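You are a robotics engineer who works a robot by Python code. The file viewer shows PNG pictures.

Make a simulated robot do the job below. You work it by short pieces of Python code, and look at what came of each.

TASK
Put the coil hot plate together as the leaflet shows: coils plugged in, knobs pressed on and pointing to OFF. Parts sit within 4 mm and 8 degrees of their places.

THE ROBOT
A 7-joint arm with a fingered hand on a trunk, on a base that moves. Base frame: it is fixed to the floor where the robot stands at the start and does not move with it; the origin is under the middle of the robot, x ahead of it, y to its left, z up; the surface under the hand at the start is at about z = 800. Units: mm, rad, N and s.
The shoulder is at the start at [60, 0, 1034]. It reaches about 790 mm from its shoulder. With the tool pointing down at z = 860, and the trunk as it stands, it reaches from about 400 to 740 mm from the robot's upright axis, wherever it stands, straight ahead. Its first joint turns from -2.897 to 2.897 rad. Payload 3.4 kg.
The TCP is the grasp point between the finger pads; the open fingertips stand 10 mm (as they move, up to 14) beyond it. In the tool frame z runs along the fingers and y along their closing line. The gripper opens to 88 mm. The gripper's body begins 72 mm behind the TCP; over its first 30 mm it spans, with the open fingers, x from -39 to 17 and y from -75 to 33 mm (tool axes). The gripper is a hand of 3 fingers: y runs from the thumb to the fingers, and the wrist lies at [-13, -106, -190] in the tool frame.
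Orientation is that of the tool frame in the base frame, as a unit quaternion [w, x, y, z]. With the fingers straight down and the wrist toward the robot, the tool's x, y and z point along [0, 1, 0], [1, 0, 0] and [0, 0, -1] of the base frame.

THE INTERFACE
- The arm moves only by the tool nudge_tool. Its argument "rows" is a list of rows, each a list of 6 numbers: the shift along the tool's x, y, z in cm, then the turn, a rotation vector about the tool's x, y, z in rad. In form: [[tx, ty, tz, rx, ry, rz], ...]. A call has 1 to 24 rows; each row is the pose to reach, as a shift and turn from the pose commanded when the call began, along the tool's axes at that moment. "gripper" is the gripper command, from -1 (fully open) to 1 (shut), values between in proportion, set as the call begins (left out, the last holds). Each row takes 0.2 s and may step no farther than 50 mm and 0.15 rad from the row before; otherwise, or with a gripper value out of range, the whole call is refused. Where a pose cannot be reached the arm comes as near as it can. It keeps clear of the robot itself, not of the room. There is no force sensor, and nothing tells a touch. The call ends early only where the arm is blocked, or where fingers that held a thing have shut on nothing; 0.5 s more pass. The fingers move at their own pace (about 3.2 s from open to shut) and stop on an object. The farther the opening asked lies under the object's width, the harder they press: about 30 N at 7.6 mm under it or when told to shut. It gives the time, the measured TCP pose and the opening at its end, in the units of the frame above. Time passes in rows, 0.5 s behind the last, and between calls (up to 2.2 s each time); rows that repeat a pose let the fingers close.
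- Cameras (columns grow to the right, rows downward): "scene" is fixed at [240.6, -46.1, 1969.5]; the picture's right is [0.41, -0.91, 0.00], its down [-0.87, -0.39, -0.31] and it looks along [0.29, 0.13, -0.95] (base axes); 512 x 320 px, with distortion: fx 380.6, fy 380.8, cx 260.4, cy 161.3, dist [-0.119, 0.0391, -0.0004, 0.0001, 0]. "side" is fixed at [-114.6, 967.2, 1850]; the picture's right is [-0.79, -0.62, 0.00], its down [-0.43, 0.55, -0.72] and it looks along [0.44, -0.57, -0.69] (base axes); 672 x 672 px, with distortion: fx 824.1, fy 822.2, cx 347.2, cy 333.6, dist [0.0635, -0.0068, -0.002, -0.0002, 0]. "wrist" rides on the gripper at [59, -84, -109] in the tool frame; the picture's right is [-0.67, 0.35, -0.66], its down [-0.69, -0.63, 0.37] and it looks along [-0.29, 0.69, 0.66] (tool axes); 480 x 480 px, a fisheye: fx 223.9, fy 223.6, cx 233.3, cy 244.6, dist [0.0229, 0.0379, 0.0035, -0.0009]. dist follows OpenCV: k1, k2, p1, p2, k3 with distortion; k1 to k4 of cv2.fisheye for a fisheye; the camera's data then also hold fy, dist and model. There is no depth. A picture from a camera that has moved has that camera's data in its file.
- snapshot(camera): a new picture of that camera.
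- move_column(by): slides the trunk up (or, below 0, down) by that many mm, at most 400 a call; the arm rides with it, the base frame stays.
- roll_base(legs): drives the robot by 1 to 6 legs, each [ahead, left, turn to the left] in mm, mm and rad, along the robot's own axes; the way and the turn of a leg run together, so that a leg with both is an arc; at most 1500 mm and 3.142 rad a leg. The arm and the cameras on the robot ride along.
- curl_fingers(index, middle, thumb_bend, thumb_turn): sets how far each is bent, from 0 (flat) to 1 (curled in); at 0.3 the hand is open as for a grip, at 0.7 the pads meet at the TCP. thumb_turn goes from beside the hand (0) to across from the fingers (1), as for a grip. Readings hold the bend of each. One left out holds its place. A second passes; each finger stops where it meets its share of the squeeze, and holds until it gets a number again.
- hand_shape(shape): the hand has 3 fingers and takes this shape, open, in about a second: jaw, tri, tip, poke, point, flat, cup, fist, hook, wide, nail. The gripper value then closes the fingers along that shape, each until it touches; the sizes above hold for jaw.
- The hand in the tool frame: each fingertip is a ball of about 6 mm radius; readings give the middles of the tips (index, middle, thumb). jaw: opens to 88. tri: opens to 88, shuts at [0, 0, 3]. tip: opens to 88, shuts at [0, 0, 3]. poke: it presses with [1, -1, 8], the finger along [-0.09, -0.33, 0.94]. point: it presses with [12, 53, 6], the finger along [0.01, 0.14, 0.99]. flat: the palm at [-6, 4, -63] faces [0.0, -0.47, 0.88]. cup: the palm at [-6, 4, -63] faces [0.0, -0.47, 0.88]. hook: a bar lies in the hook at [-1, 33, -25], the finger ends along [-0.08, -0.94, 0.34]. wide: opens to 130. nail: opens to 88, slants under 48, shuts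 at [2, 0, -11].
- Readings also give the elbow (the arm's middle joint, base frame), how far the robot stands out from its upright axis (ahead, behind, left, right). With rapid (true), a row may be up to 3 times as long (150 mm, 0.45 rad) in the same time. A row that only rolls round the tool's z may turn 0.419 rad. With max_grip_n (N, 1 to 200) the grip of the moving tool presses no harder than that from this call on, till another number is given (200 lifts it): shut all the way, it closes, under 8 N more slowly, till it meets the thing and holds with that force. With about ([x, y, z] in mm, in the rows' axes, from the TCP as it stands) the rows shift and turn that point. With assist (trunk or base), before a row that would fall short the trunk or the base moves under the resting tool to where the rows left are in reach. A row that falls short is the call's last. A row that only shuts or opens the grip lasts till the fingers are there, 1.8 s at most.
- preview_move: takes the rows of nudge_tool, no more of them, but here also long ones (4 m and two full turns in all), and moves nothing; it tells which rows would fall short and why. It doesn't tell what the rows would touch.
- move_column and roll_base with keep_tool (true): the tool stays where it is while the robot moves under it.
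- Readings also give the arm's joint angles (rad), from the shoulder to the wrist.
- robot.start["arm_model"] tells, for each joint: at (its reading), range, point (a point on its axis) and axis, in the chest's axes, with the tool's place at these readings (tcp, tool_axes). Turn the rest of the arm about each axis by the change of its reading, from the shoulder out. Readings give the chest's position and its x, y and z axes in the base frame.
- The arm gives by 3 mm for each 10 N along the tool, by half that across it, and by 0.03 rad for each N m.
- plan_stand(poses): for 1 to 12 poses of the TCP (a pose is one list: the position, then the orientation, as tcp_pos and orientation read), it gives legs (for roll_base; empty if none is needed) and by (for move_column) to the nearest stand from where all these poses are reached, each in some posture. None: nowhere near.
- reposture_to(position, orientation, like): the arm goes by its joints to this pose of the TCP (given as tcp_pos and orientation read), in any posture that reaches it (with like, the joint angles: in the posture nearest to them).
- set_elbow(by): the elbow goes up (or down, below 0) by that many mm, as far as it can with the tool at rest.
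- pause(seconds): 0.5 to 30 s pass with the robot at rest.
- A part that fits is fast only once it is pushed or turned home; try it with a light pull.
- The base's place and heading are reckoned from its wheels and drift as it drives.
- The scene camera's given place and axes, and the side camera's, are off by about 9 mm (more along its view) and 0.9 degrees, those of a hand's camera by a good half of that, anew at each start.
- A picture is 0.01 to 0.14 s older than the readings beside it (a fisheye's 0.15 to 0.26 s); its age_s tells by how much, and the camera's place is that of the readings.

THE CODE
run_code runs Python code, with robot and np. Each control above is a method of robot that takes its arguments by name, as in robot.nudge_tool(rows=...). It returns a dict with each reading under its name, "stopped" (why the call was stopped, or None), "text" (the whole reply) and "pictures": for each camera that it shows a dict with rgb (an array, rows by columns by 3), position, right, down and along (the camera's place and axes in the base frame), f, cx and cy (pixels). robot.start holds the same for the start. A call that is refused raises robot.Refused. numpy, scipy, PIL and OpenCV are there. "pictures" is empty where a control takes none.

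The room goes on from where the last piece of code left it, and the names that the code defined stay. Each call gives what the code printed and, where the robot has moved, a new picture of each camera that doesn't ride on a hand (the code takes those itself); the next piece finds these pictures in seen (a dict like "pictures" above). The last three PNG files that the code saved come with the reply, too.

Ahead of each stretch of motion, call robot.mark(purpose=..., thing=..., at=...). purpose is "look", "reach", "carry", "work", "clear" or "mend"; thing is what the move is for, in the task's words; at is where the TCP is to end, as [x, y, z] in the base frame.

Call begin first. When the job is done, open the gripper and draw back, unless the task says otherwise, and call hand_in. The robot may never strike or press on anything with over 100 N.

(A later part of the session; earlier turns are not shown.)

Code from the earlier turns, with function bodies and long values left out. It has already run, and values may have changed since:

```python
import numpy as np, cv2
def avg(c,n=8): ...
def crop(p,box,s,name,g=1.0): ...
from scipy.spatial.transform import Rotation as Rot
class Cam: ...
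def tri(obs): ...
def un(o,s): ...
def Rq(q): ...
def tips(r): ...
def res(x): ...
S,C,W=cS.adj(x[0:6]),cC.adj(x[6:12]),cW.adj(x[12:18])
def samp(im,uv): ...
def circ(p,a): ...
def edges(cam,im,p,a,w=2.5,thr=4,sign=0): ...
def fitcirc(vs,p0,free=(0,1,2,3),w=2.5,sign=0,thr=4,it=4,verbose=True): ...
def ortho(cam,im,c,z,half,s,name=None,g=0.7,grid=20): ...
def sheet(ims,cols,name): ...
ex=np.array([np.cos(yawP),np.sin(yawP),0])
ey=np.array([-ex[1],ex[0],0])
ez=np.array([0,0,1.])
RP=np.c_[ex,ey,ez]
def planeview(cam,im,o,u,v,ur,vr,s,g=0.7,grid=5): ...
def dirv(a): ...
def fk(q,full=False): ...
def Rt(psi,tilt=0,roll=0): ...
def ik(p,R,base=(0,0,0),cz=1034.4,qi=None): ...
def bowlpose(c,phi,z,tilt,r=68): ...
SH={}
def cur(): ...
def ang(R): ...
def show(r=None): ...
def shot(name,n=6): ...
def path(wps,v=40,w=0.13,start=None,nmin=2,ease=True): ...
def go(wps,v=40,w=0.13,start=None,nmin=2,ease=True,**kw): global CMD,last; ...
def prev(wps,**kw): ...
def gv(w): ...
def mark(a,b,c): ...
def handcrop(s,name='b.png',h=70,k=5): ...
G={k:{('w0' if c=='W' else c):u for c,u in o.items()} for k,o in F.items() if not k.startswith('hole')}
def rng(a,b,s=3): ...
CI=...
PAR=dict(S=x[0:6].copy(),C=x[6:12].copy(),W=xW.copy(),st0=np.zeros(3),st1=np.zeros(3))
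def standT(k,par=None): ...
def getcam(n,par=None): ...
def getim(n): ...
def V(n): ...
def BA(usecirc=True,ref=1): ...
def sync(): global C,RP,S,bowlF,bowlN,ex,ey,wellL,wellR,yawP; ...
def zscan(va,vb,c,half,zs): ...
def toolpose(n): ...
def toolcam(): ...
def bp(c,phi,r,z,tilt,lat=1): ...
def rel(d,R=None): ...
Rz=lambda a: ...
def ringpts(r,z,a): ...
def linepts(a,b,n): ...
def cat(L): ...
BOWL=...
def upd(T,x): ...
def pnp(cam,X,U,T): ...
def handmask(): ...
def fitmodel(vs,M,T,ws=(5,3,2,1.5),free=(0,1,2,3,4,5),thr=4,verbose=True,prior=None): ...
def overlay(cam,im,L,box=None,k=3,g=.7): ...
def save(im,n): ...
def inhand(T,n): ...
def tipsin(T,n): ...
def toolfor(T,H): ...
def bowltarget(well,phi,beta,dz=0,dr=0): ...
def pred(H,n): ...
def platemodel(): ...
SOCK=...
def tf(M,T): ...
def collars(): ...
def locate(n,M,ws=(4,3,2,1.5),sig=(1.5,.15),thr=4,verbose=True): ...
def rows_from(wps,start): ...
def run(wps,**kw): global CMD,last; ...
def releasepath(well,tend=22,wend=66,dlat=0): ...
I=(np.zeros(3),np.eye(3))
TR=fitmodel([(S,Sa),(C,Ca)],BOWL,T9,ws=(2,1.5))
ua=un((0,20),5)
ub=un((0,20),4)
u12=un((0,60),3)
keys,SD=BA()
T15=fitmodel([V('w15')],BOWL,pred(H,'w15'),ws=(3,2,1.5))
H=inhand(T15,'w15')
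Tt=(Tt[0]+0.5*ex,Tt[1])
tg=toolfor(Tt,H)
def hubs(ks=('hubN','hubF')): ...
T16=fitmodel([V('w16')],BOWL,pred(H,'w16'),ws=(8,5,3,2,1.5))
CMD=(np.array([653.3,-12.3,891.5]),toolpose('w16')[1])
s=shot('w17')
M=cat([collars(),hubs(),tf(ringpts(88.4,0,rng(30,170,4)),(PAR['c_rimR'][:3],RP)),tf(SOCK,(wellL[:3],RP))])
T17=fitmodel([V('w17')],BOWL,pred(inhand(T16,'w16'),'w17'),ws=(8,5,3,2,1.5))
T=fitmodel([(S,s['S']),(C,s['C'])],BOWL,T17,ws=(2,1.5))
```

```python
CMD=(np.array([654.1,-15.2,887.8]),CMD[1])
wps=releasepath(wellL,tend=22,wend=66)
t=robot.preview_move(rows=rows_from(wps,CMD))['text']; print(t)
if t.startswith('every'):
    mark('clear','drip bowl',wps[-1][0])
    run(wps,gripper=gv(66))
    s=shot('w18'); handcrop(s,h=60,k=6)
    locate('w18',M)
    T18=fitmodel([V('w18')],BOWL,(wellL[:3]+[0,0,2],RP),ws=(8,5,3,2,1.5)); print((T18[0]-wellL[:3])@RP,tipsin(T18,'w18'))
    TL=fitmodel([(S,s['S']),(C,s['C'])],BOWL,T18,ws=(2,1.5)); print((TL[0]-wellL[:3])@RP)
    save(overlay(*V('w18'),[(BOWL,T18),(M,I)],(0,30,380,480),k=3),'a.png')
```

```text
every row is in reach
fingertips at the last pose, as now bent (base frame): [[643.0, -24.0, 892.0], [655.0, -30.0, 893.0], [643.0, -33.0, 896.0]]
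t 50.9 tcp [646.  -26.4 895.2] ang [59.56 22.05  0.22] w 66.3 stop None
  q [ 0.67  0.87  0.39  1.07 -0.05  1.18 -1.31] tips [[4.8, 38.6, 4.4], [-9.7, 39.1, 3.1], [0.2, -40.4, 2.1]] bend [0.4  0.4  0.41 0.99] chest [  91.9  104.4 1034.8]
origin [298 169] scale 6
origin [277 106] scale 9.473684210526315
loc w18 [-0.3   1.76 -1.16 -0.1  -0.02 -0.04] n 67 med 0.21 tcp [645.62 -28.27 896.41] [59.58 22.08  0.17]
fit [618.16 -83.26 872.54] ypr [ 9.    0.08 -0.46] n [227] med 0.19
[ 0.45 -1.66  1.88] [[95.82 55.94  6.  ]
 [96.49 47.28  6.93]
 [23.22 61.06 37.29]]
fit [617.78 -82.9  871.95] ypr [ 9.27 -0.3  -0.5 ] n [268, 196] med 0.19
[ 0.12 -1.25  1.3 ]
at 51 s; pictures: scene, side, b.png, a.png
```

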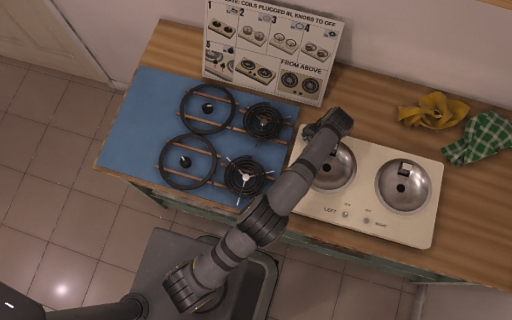

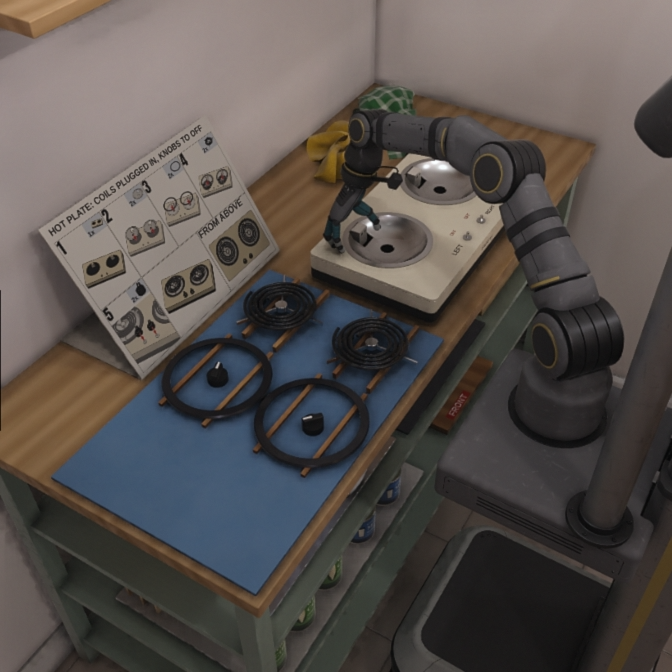

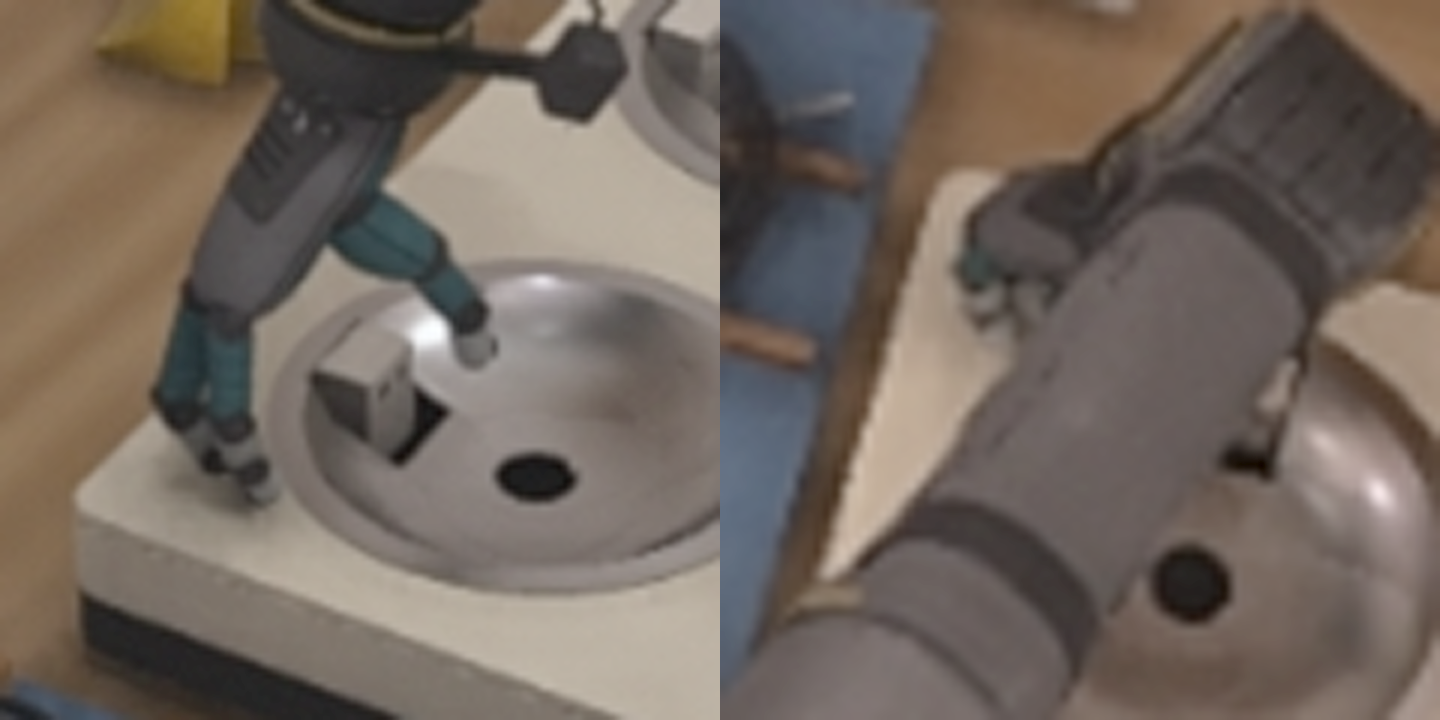

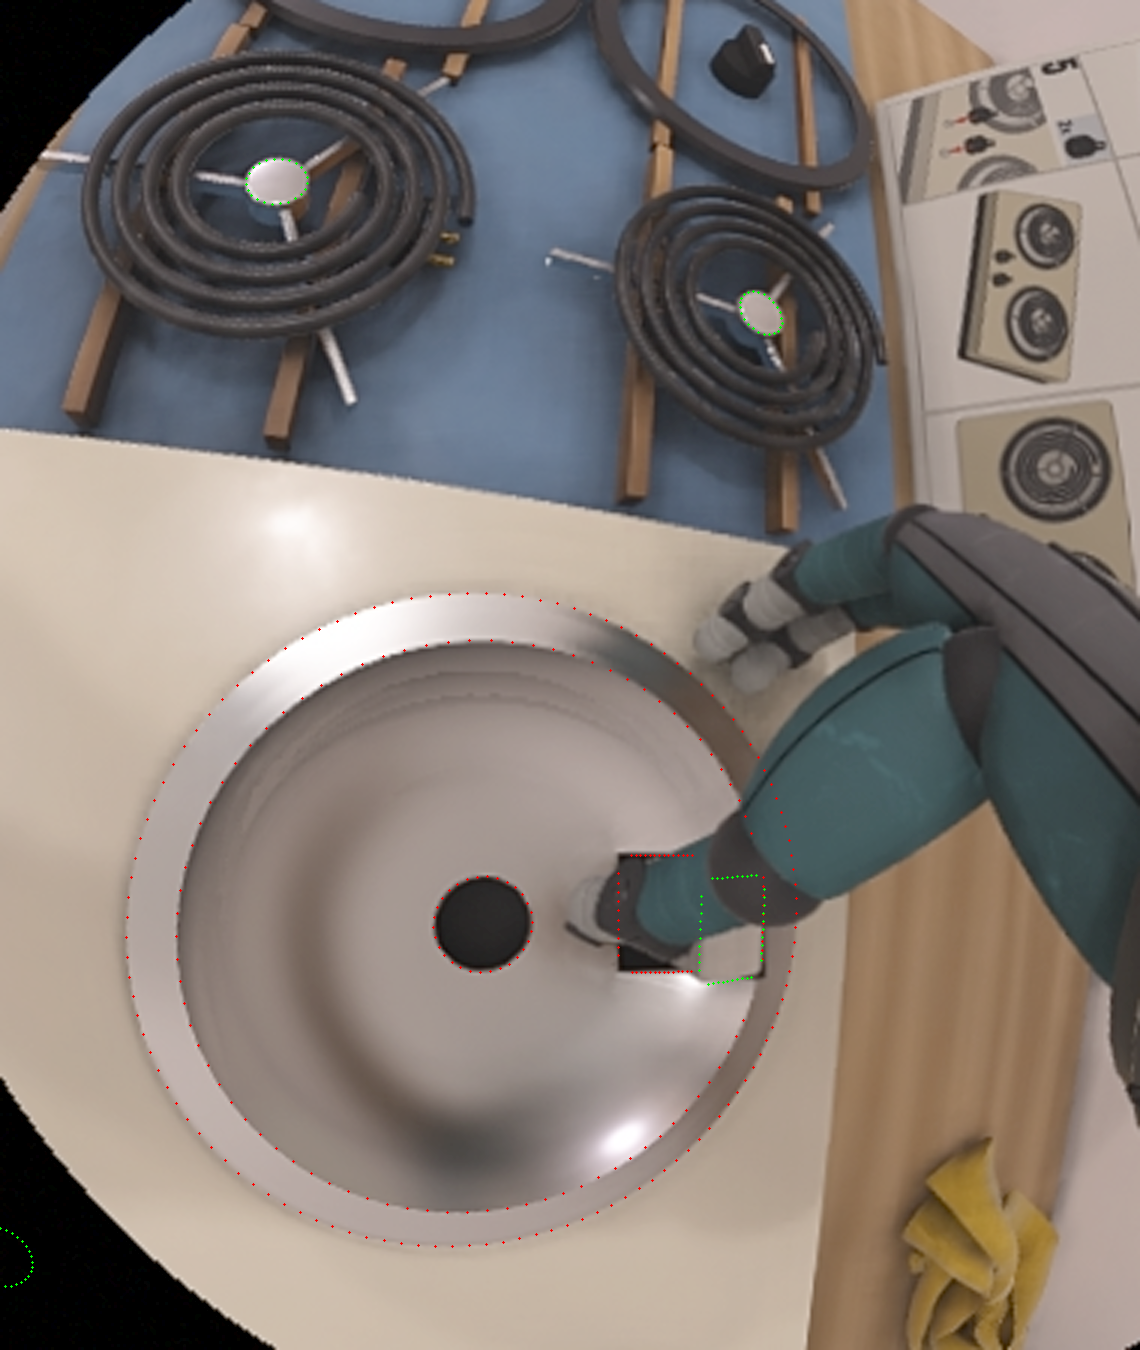

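```python
def facing(n,c,half=60,opp=False):
    d=getcam(n).pos-np.array(c[:3]); a=np.degrees(np.arctan2(d[1],d[0]))+(180 if opp else 0); return rng(a-half,a+half,3)
rF=np.array([659,351,821.5]); rN=np.array([469.5,326,821.5])
for nm,c,ns in [('F',rF,['S','C','w1','w10','w11','w12','w15','w18']),('N',rN,['S','C','w2','w3','w6','w11','w12','w7'])]:
    print(nm,'inner top',end=' ');a=fitcirc([(*V(n),facing(n,c,80)) for n in ns],[*c,79.5],w=2.5,sign=-1)
    print(nm,'outer top',end=' ');b=fitcirc([(*V(n),facing(n,c,80,True)) for n in ns],[*a[:3],93.5],w=2.5,sign=1)
    print(nm,'outer bottom',end=' ');fitcirc([(*V(n),facing(n,c,50)) for n in ns],[*a[:2],817,94.5],free=(2,3),w=2.5,sign=1)
    print(nm,'inner bottom',end=' ');fitcirc([(*V(n),facing(n,c,60,True)) for n in ns],[*a[:2],818,79.5],free=(2,3),w=2.5,sign=-1)
    c[:]=(a[:3]+b[:3])/2
crop(SH['w18']['p'],(70,20,300,105),6,'a.png',0.5)
crop(SH['w13']['p'],(60,20,420,230),4,'b.png',0.5)
```

```text
F inner top [659.6  350.32 821.38  78.73] n [51, 45, 40, 51, 51, 25, 43, 49] med 0.1
F outer top [659.74 350.59 821.38  91.93] n [53, 53, 30, 24, 54, 50, 15, 48] med 0.2
F outer bottom [659.6  350.32 816.74  94.06] n [2, 30, 9, 10, 24, 27, 9, 8] med 0.2
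F inner bottom [659.6  350.32 818.35  78.41] n [10, 32, 18, 6, 11, 5, 0, 21] med 0.31
N inner top [469.29 326.31 820.89  78.74] n [50, 51, 54, 37, 28, 43, 23, 52] med 0.2
N outer top [469.11 326.63 819.61  94.05] n [43, 43, 44, 0, 0, 18, 27, 54] med 0.11
N outer bottom [469.29 326.31 816.73  94.07] n [18, 31, 31, 28, 21, 25, 2, 18] med 0.31
N inner bottom [469.29 326.31 817.6   78.71] n [9, 33, 13, 0, 0, 4, 3, 36] med 0.21
at 51 s; pictures: a.png, b.png
```

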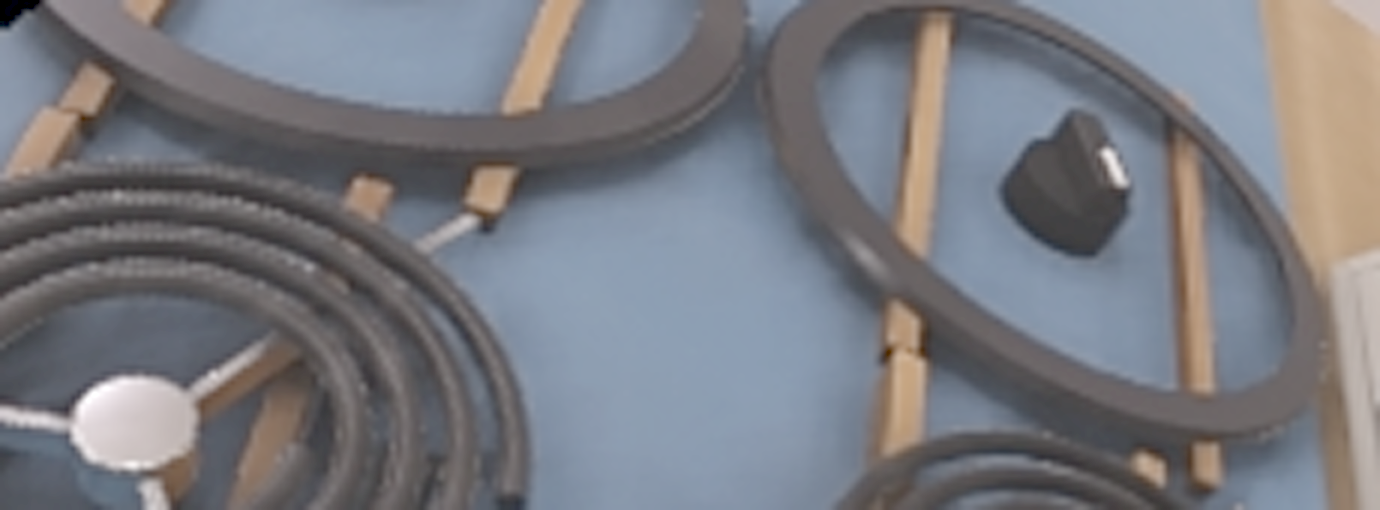

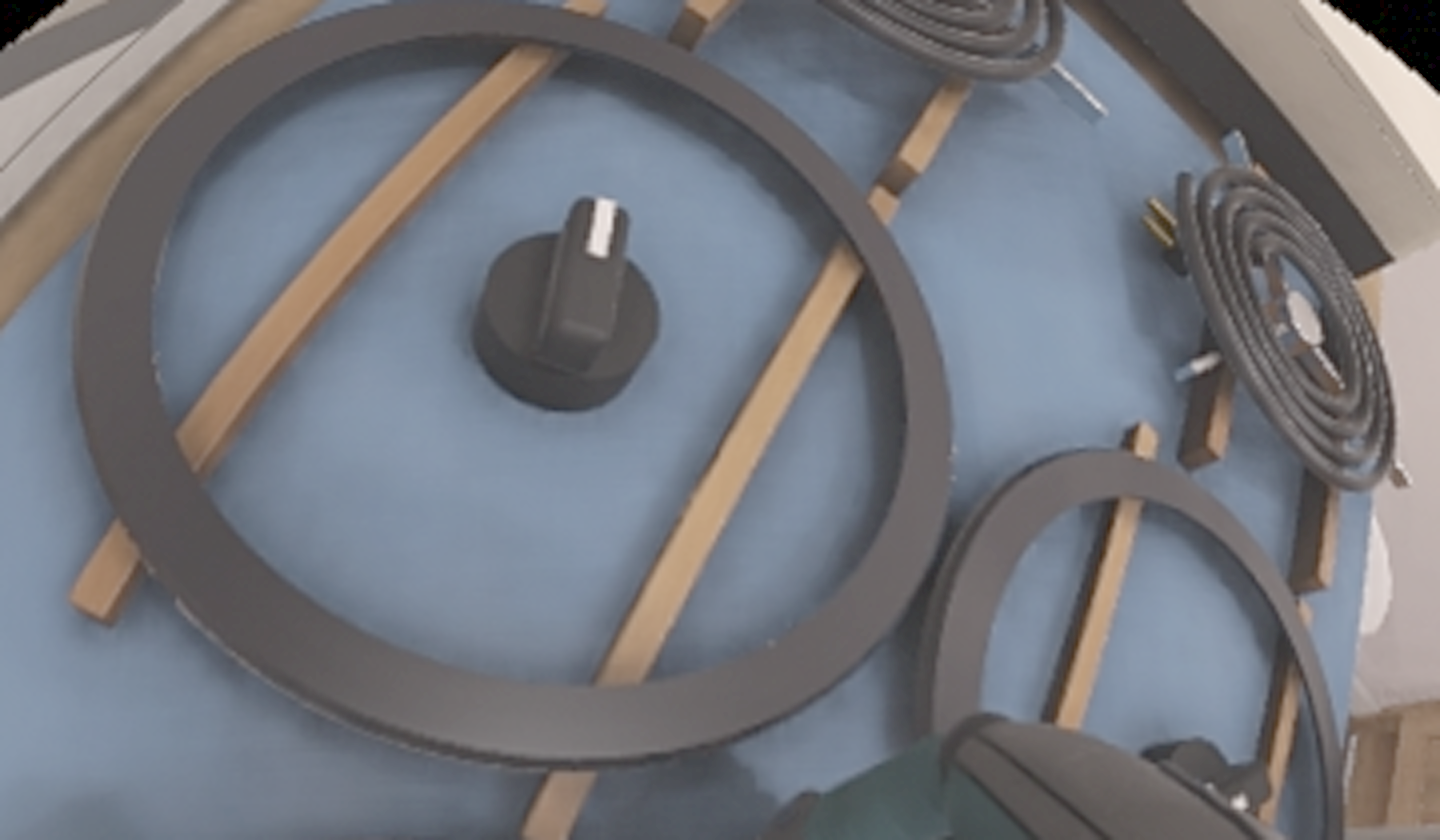

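```python
rN=np.array([469.3,326.4,821.2]); rF=np.array([659.65,350.4,821.3])
CMD=(toolpose('w18')[0]-[0,0,.7],toolpose('w18')[1])
def rp(c,phi,dz,tilt=0,r=86.3):
    R=Rt(phi+180,tilt); return np.array(c[:3])+r*dirv(phi)+dz*ez+1*R[:,0]-3*R[:,2],R
mark('clear','drip bowl',CMD[0]+[0,15,40])
g=rp(rN,155,-2.3,4)
mark('reach','trim ring',g[0])
go([rel([2,14,40],Rt(55,21)),([480,230,925],Rt(5,10)),rp(rN,155,32,4)],start=CMD,gripper=gv(36))
s=shot('w19'); handcrop(s,h=60,k=6)
def ringM(cam,T):
    d=(cam.pos-T[0])@T[1]; L=[]
    for r,z,near in [(78.7,0,1),(78.7,-3.2,0),(94,-4.7,1),(94,-1.7,0)]:
        a=rng(0,360,3); n=np.c_[np.cos(np.radians(a)),np.sin(np.radians(a))]; f=(n@d[:2]-r)
        if r==94 and not near:
            L.append(ringpts(94,-1.7,a[(f<=0)&(-f<=d[2]*1.15)])); L.append(ringpts(92,0,a[-f>d[2]*1.15]))
        else: L.append(ringpts(r,z,a[(f>0)==bool(near)]))
    return cat(L)
def fitring(vs,T,ws=(5,3,2,1.5),free=(0,1,2,3,4),**k):
    for i,w in enumerate(ws): T=fitmodel([(c,im,ringM(c,T)) for c,im in vs],None,T,ws=(w,),free=free,verbose=i==len(ws)-1,**k)
    return T
T19=fitring([V('w19')],(rN,np.eye(3)),ws=(8,5,3,2,1.5),free=(0,1,2)); print(T19[0]-rN,toolpose('w19')[0]-CMD[0])
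fitring([(S,s['S']),(C,s['C'])],(rN,np.eye(3)),ws=(2,1.5),free=(0,1,2))
save(overlay(*V('w19'),[(ringM(getcam('w19'),T19),T19)],k=2),'a.png')
```

```text
t 54.4 tcp [391.8 366.5 855.3] ang [-25.17   3.84  -0.28] w 35.5 stop None
  q [-0.08  0.44  0.95  2.2  -1.15  1.08  2.35] tips [[4.8, 24.1, 3.3], [-9.5, 22.9, 3.0], [-0.3, -25.3, 2.0]] bend [0.54 0.54 0.53 1.  ] chest [  91.3  105.2 1034.7]
origin [272 376] scale 6
origin [122 134] scale 9.473684210526315
fit [465.76 326.17 820.51] ypr [0. 0. 0.] n [95] med 0.21
[-3.54 -0.23 -0.69] [-0.64  3.25 -0.63]
fit [469.1  326.27 821.17] ypr [0. 0. 0.] n [152, 203] med 0.21
at 54 s; pictures: scene, side, b.png, a.png
```

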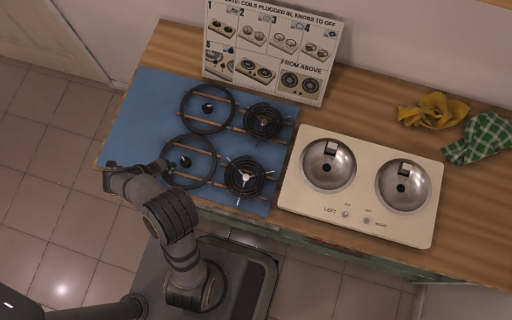

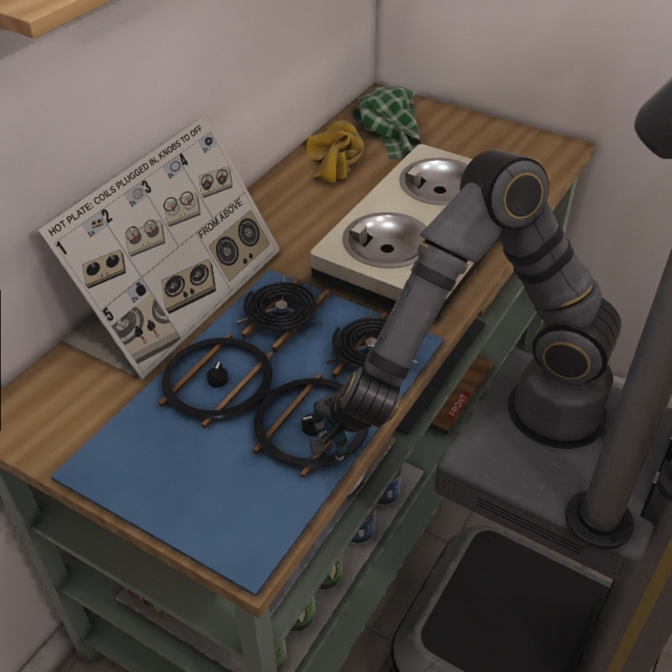

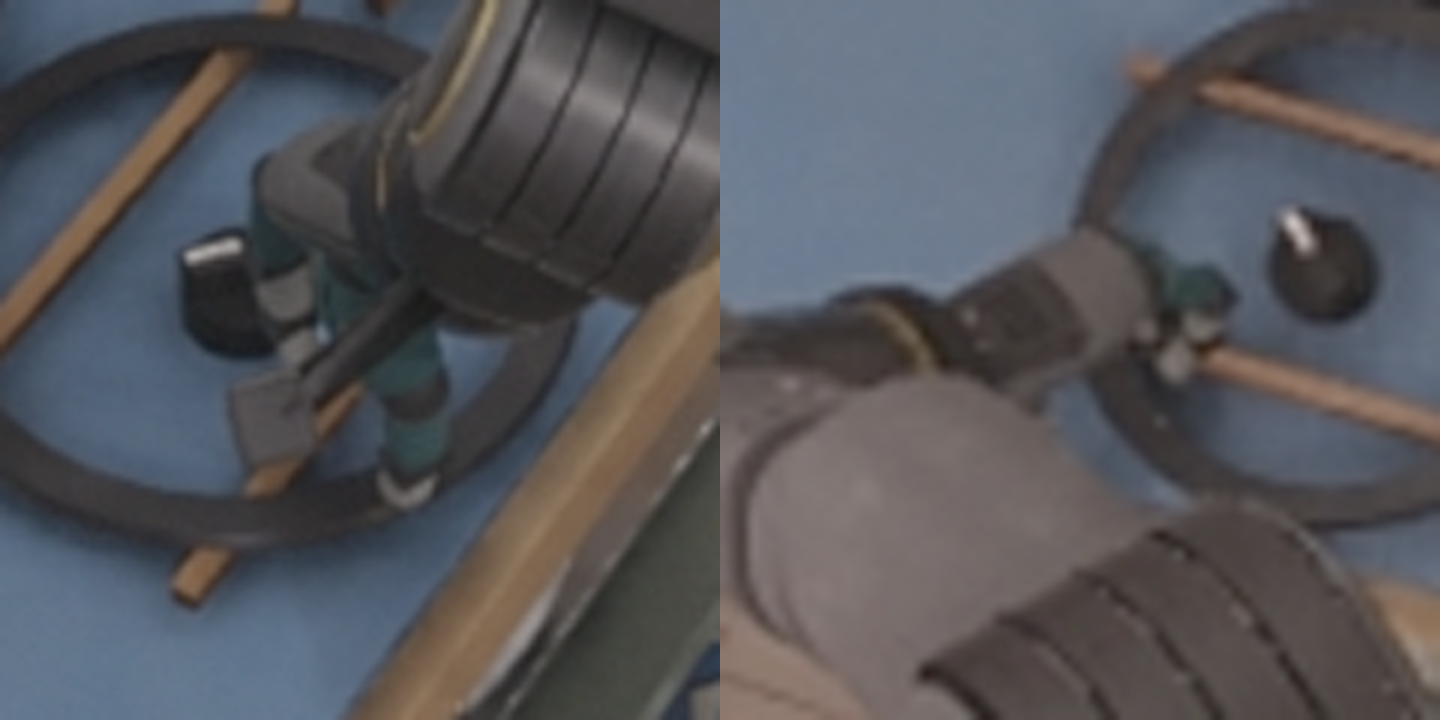

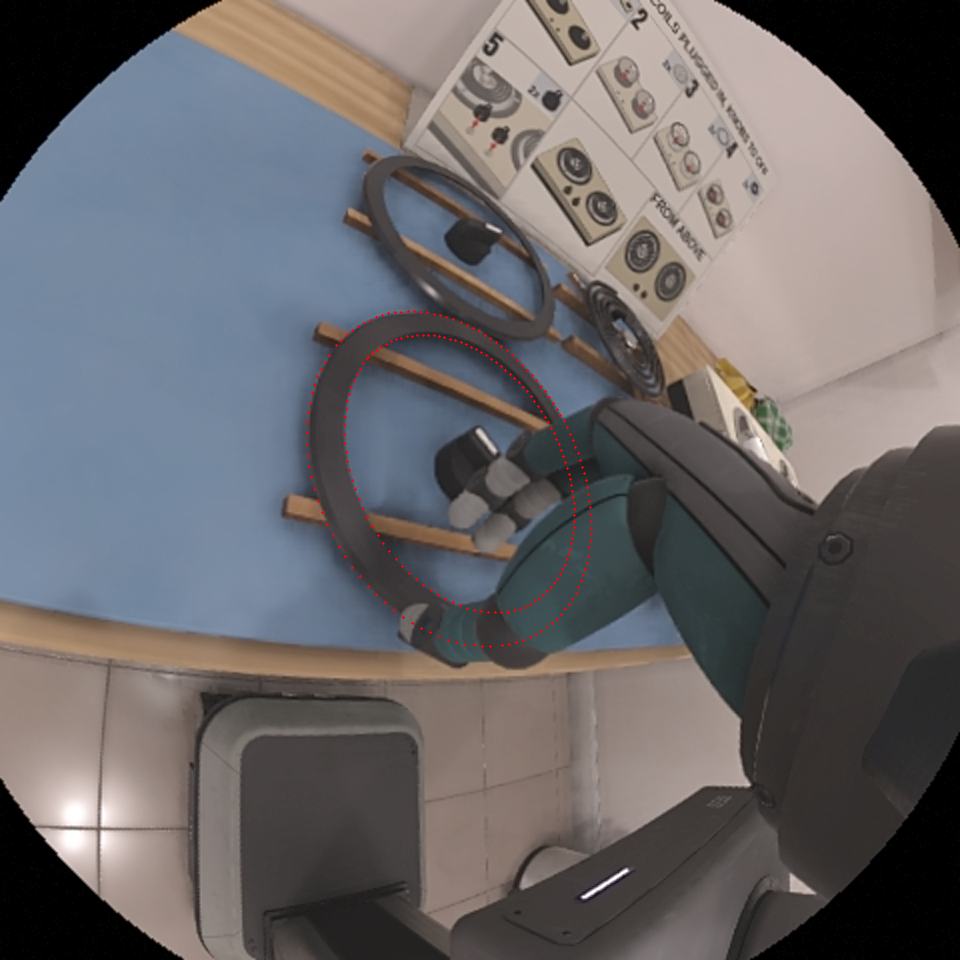

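```python
def ringsM(n,L): return cat([tf(ringM(getcam(n),(c,np.eye(3))),(c,np.eye(3))) for c in L])
CMD=locate('w19',ringsM('w19',[rN,rF]),ws=(6,4,3,2,1.5))
g=rp(rN,171,-2.3,4)
wps=[rp(rN,168,14,4),g]
t=robot.preview_move(rows=rows_from(wps,CMD))['text']; print(t)
if t.startswith('every'):
    mark('reach','trim ring',g[0])
    go(wps,v=10,w=.08,start=CMD,gripper=gv(28))
    s=shot('w20'); handcrop(s,h=50,k=7)
    locate('w20',ringsM('w20',[rN,rF]),ws=(6,4,3,2,1.5)); print(g[0],tipsin((rN,np.eye(3)),'w20'))
    save(overlay(*V('w20'),[(ringsM('w20',[rN,rF]),I)],(120,60,340,360),k=4),'a.png')
```

```text
loc w19 [ 1.07 -3.05  0.29 -0.02 -0.09 -0.19] n 278 med 0.23 tcp [393.87 367.12 856.91] [-24.97   3.93  -0.23]
every row is in reach
fingertips at the last pose, as now bent (base frame): [[408.0, 341.0, 816.0], [404.0, 326.0, 816.0], [359.0, 343.0, 820.0]]
t 56.7 tcp [384.  339.4 821.6] ang [-8.92  3.83  0.11] w 26.2 stop None
  q [-0.02  0.39  0.91  2.42 -1.43  0.83  2.35] tips [[4.9, 20.3, 3.2], [-9.8, 19.8, 2.4], [-0.2, -20.8, 2.7]] bend [0.58 0.58 0.58 1.  ] chest [  91.4  105.1 1034.7]
origin [297 391] scale 7
origin [136 148] scale 10.606060606060606
loc w20 [-0.54 -0.94 -1.47 -0.1  -0.    0.05] n 283 med 0.26 tcp [383.91 340.56 821.08] [-9.08  3.91  0.06]
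[384.43 340.86 821.89] [[ 66.74 166.27  -4.69]
 [ 67.61 178.82  -3.87]
 [107.49 170.75  -1.39]]
at 57 s; pictures: scene, side, b.png, a.png
```

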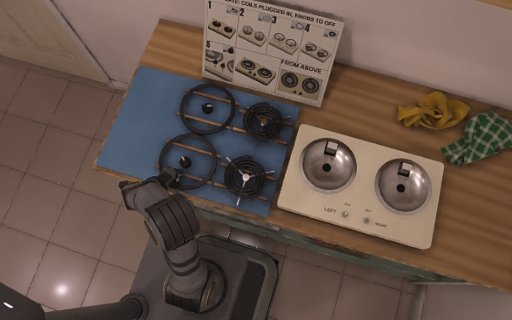

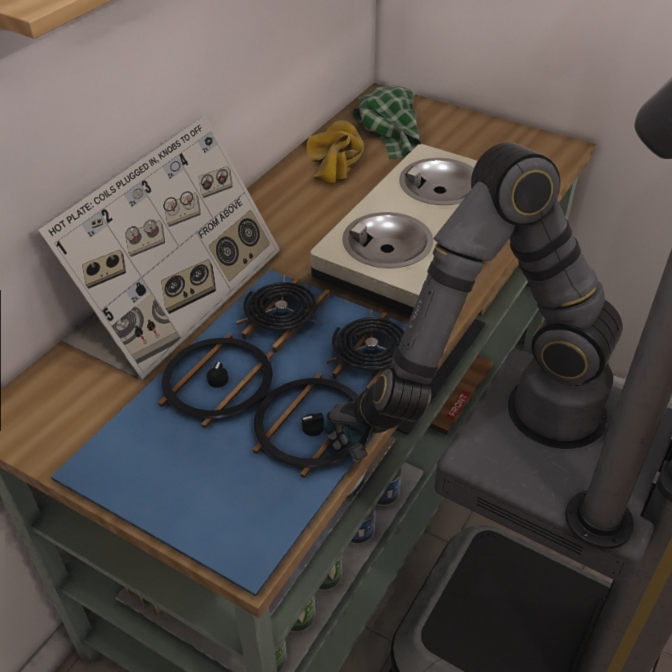

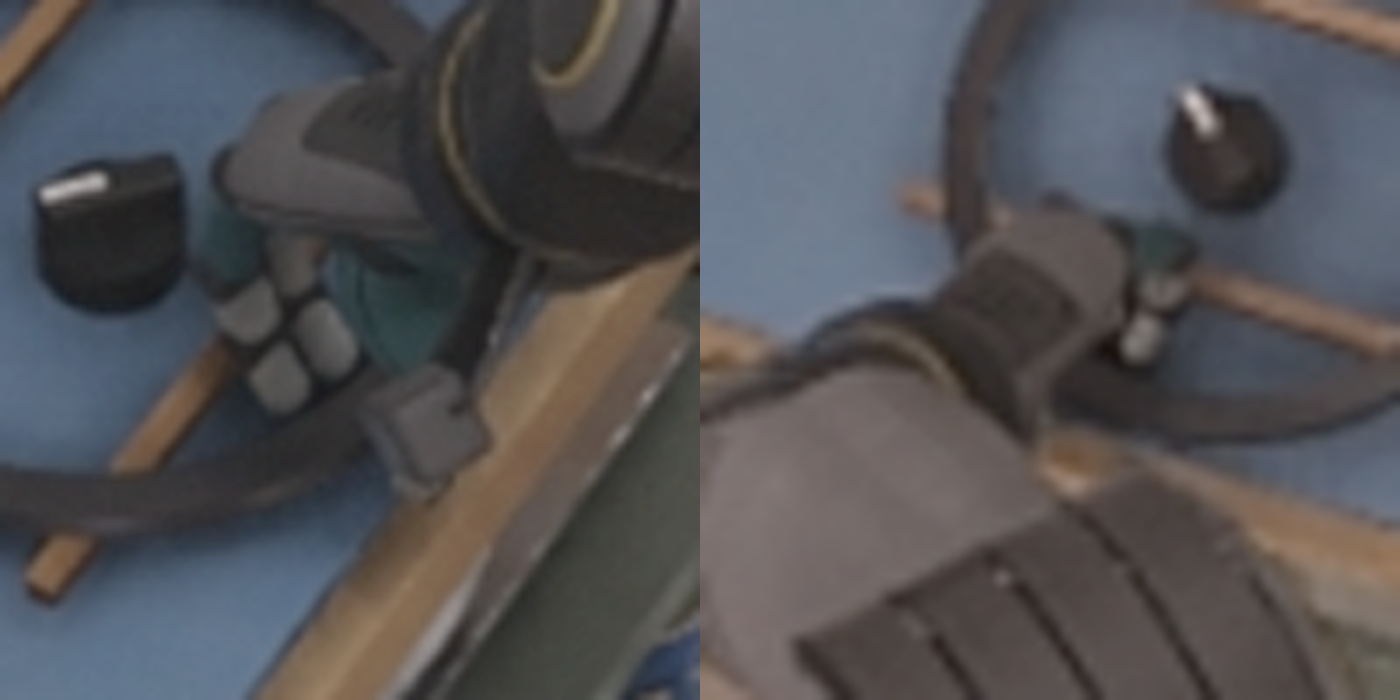

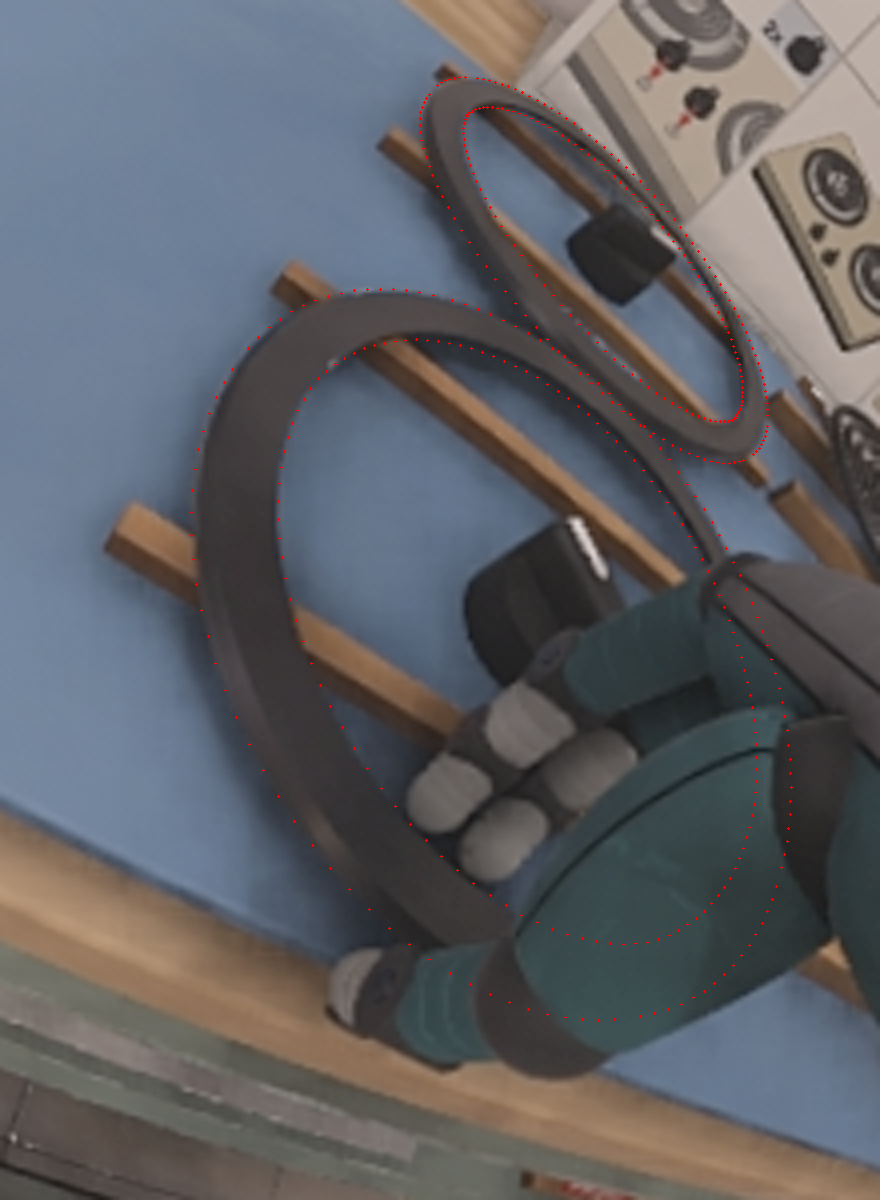

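```python
go([rel([0.5,0,0.3])],start=CMD,nmin=4,gripper=1)
mark('carry','trim ring',rp(wellR,171,7,4)[0])
go([rel([0,0,10]),rel([0,0,32])],start=CMD,v=9)
s=shot('w21'); handcrop(s,h=90,k=4)
T21=fitring([(S,s['S']),(C,s['C'])],(rN+[0,0,30],np.eye(3)),ws=(6,4,3,2,1.5))
T21=fitring([V('w21')],T21,ws=(6,4,3,2,1.5)); print(tipsin(T21,'w21'))
save(overlay(*V('w21'),[(ringM(getcam('w21'),T21),T21)],(120,60,340,360),k=4),'a.png')
```

```text
t 58.5 tcp [384.9 338.9 820.1] ang [-8.92  3.83  0.11] w 0.4 stop stopped in row 3: the held thing left the tool; the commanded pose is now the measured one
  q [-0.01  0.39  0.91  2.42 -1.43  0.83  2.35] tips [[4.6, 5.8, 4.2], [-9.3, 5.2, 4.1], [0.0, -3.9, 2.7]] bend [0.68 0.7  0.7  1.  ] chest [  91.3  105.1 1034.7]
t 59.9 tcp [383.7 337.9 852.5] ang [-8.92  3.83  0.11] w 0.4 stop None
  q [ 0.07  0.22  1.    2.43 -1.22  0.77  2.17] tips [[6.8, 1.8, 3.5], [-10.1, 3.5, 2.9], [-2.1, 1.1, -0.8]] bend [0.7  0.71 0.73 1.  ] chest [  91.2  105.1 1034.7]
origin [258 338] scale 4
origin [114 125] scale 6.7924528301886795
fit [463.63 323.41 846.57] ypr [ 0.05  7.94 -0.74] n [103, 138] med 0.62
fit [463.41 323.76 849.4 ] ypr [-0.63  9.46 -5.12] n [56] med 0.54
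[[ 78.9  163.97  -9.93]
 [ 76.78 176.38 -11.13]
 [ 79.24 170.77  -6.75]]
at 60 s; pictures: scene, side, b.png, a.png
```

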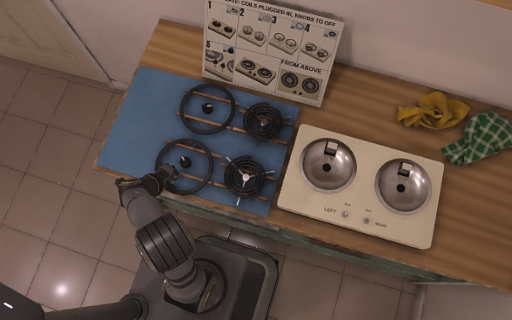

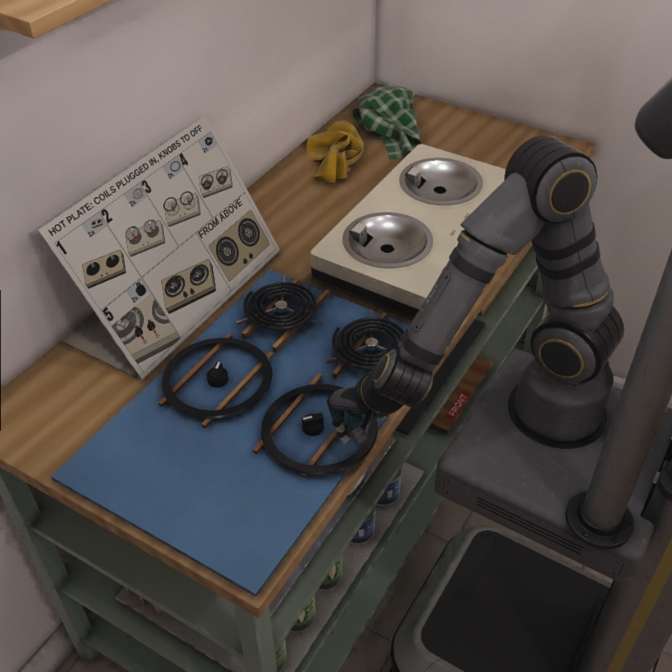

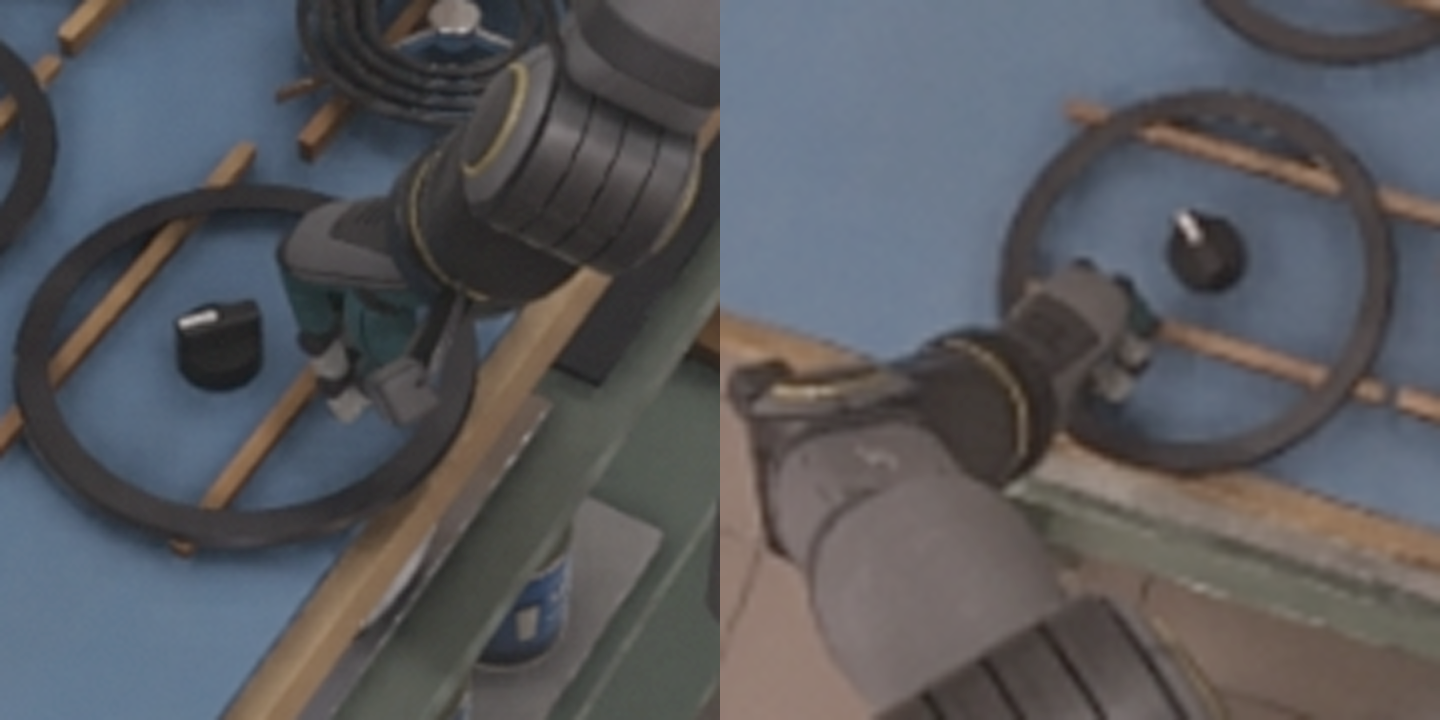

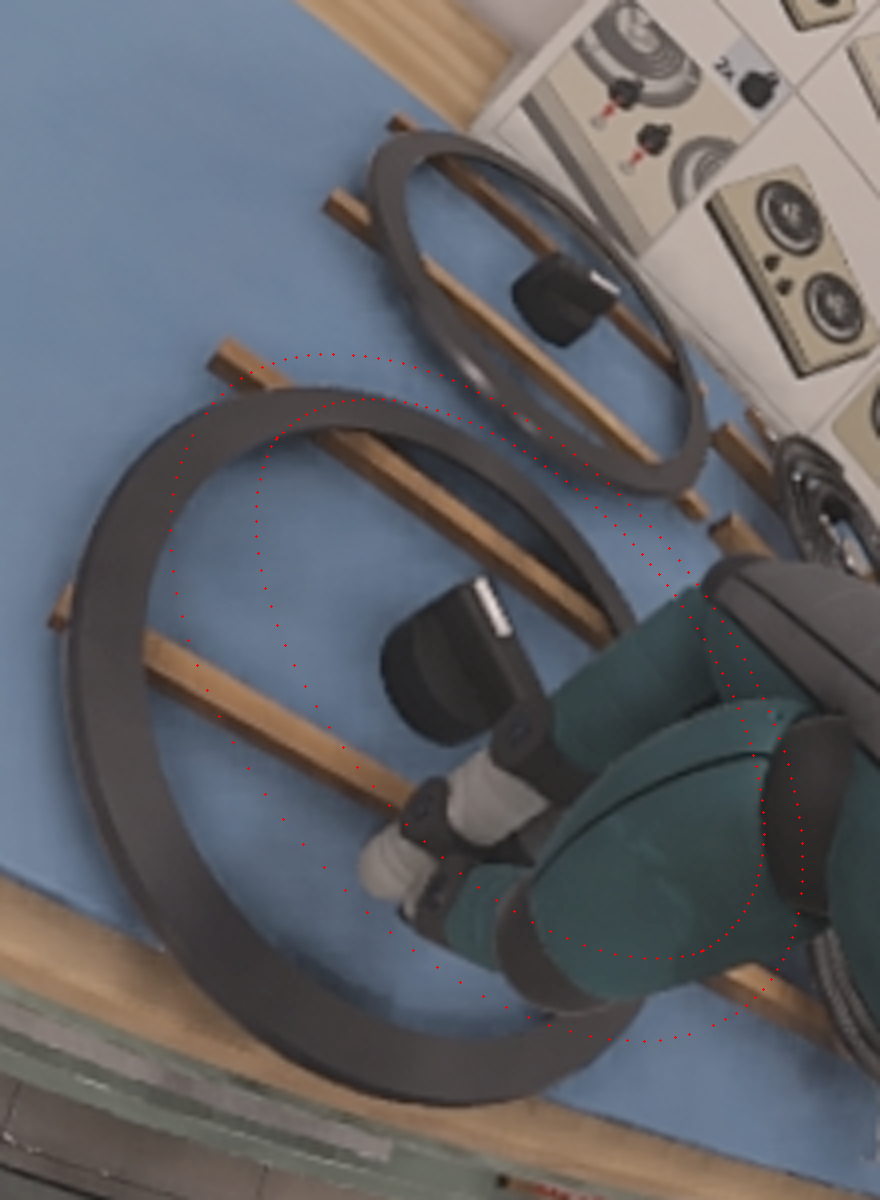

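```python
def tipview(n,cam,im,h,k,g=.6):
    p,R=toolpose(n); t=p+np.array(SH[n]['r']['fingertips'])@R.T
    u=cam.proj(p)[0].astype(int); box=(u[0]-h,u[1]-h,u[0]+h,u[1]+h); L=[]
    for c in t:
        d=c-cam.pos; d/=np.linalg.norm(d); a=np.cross(d,ez); a/=np.linalg.norm(a); L.append((ringpts(6,0,rng(0,360,12)),(c,np.c_[a,np.cross(d,a),d])))
    return overlay(cam,im,L,box,k,g)
sheet([tipview('w20',S,SH['w20']['S'],25,9),tipview('w20',C,SH['w20']['C'],15,15),tipview('w20',*V('w20'),45,5),tipview('w18',S,SH['w18']['S'],25,9),tipview('w12',S,SH['w12']['S'],25,9),tipview('w11',S,SH['w11']['S'],25,9),tipview('w2',S,SH['w2']['S'],25,9),tipview('w3',S,SH['w3']['S'],25,9),tipview('w18',*V('w18'),56,4)],3,'a.png')
s=SH['w21']
T21=fitring([(S,s['S']),(C,s['C'])],(rN+[-14,3,0],np.eye(3)),ws=(4,3,2,1.5),free=(0,1,2))
locate('w21',ringsM('w21',[T21[0],rF]),ws=(6,4,3,2,1.5))
save(overlay(*V('w21'),[(ringsM('w21',[T21[0],rF]),I)],(120,60,340,360),k=3),'b.png')
```

```text
fit [450.52 329.35 821.13] ypr [0. 0. 0.] n [179, 206] med 0.19
loc w21 [-1.38 -0.21  1.55 -0.12  0.05  0.09] n 304 med 0.23 tcp [384.76 339.24 851.88] [-9.09  3.9   0.09]
at 60 s; pictures: a.png, b.png
```

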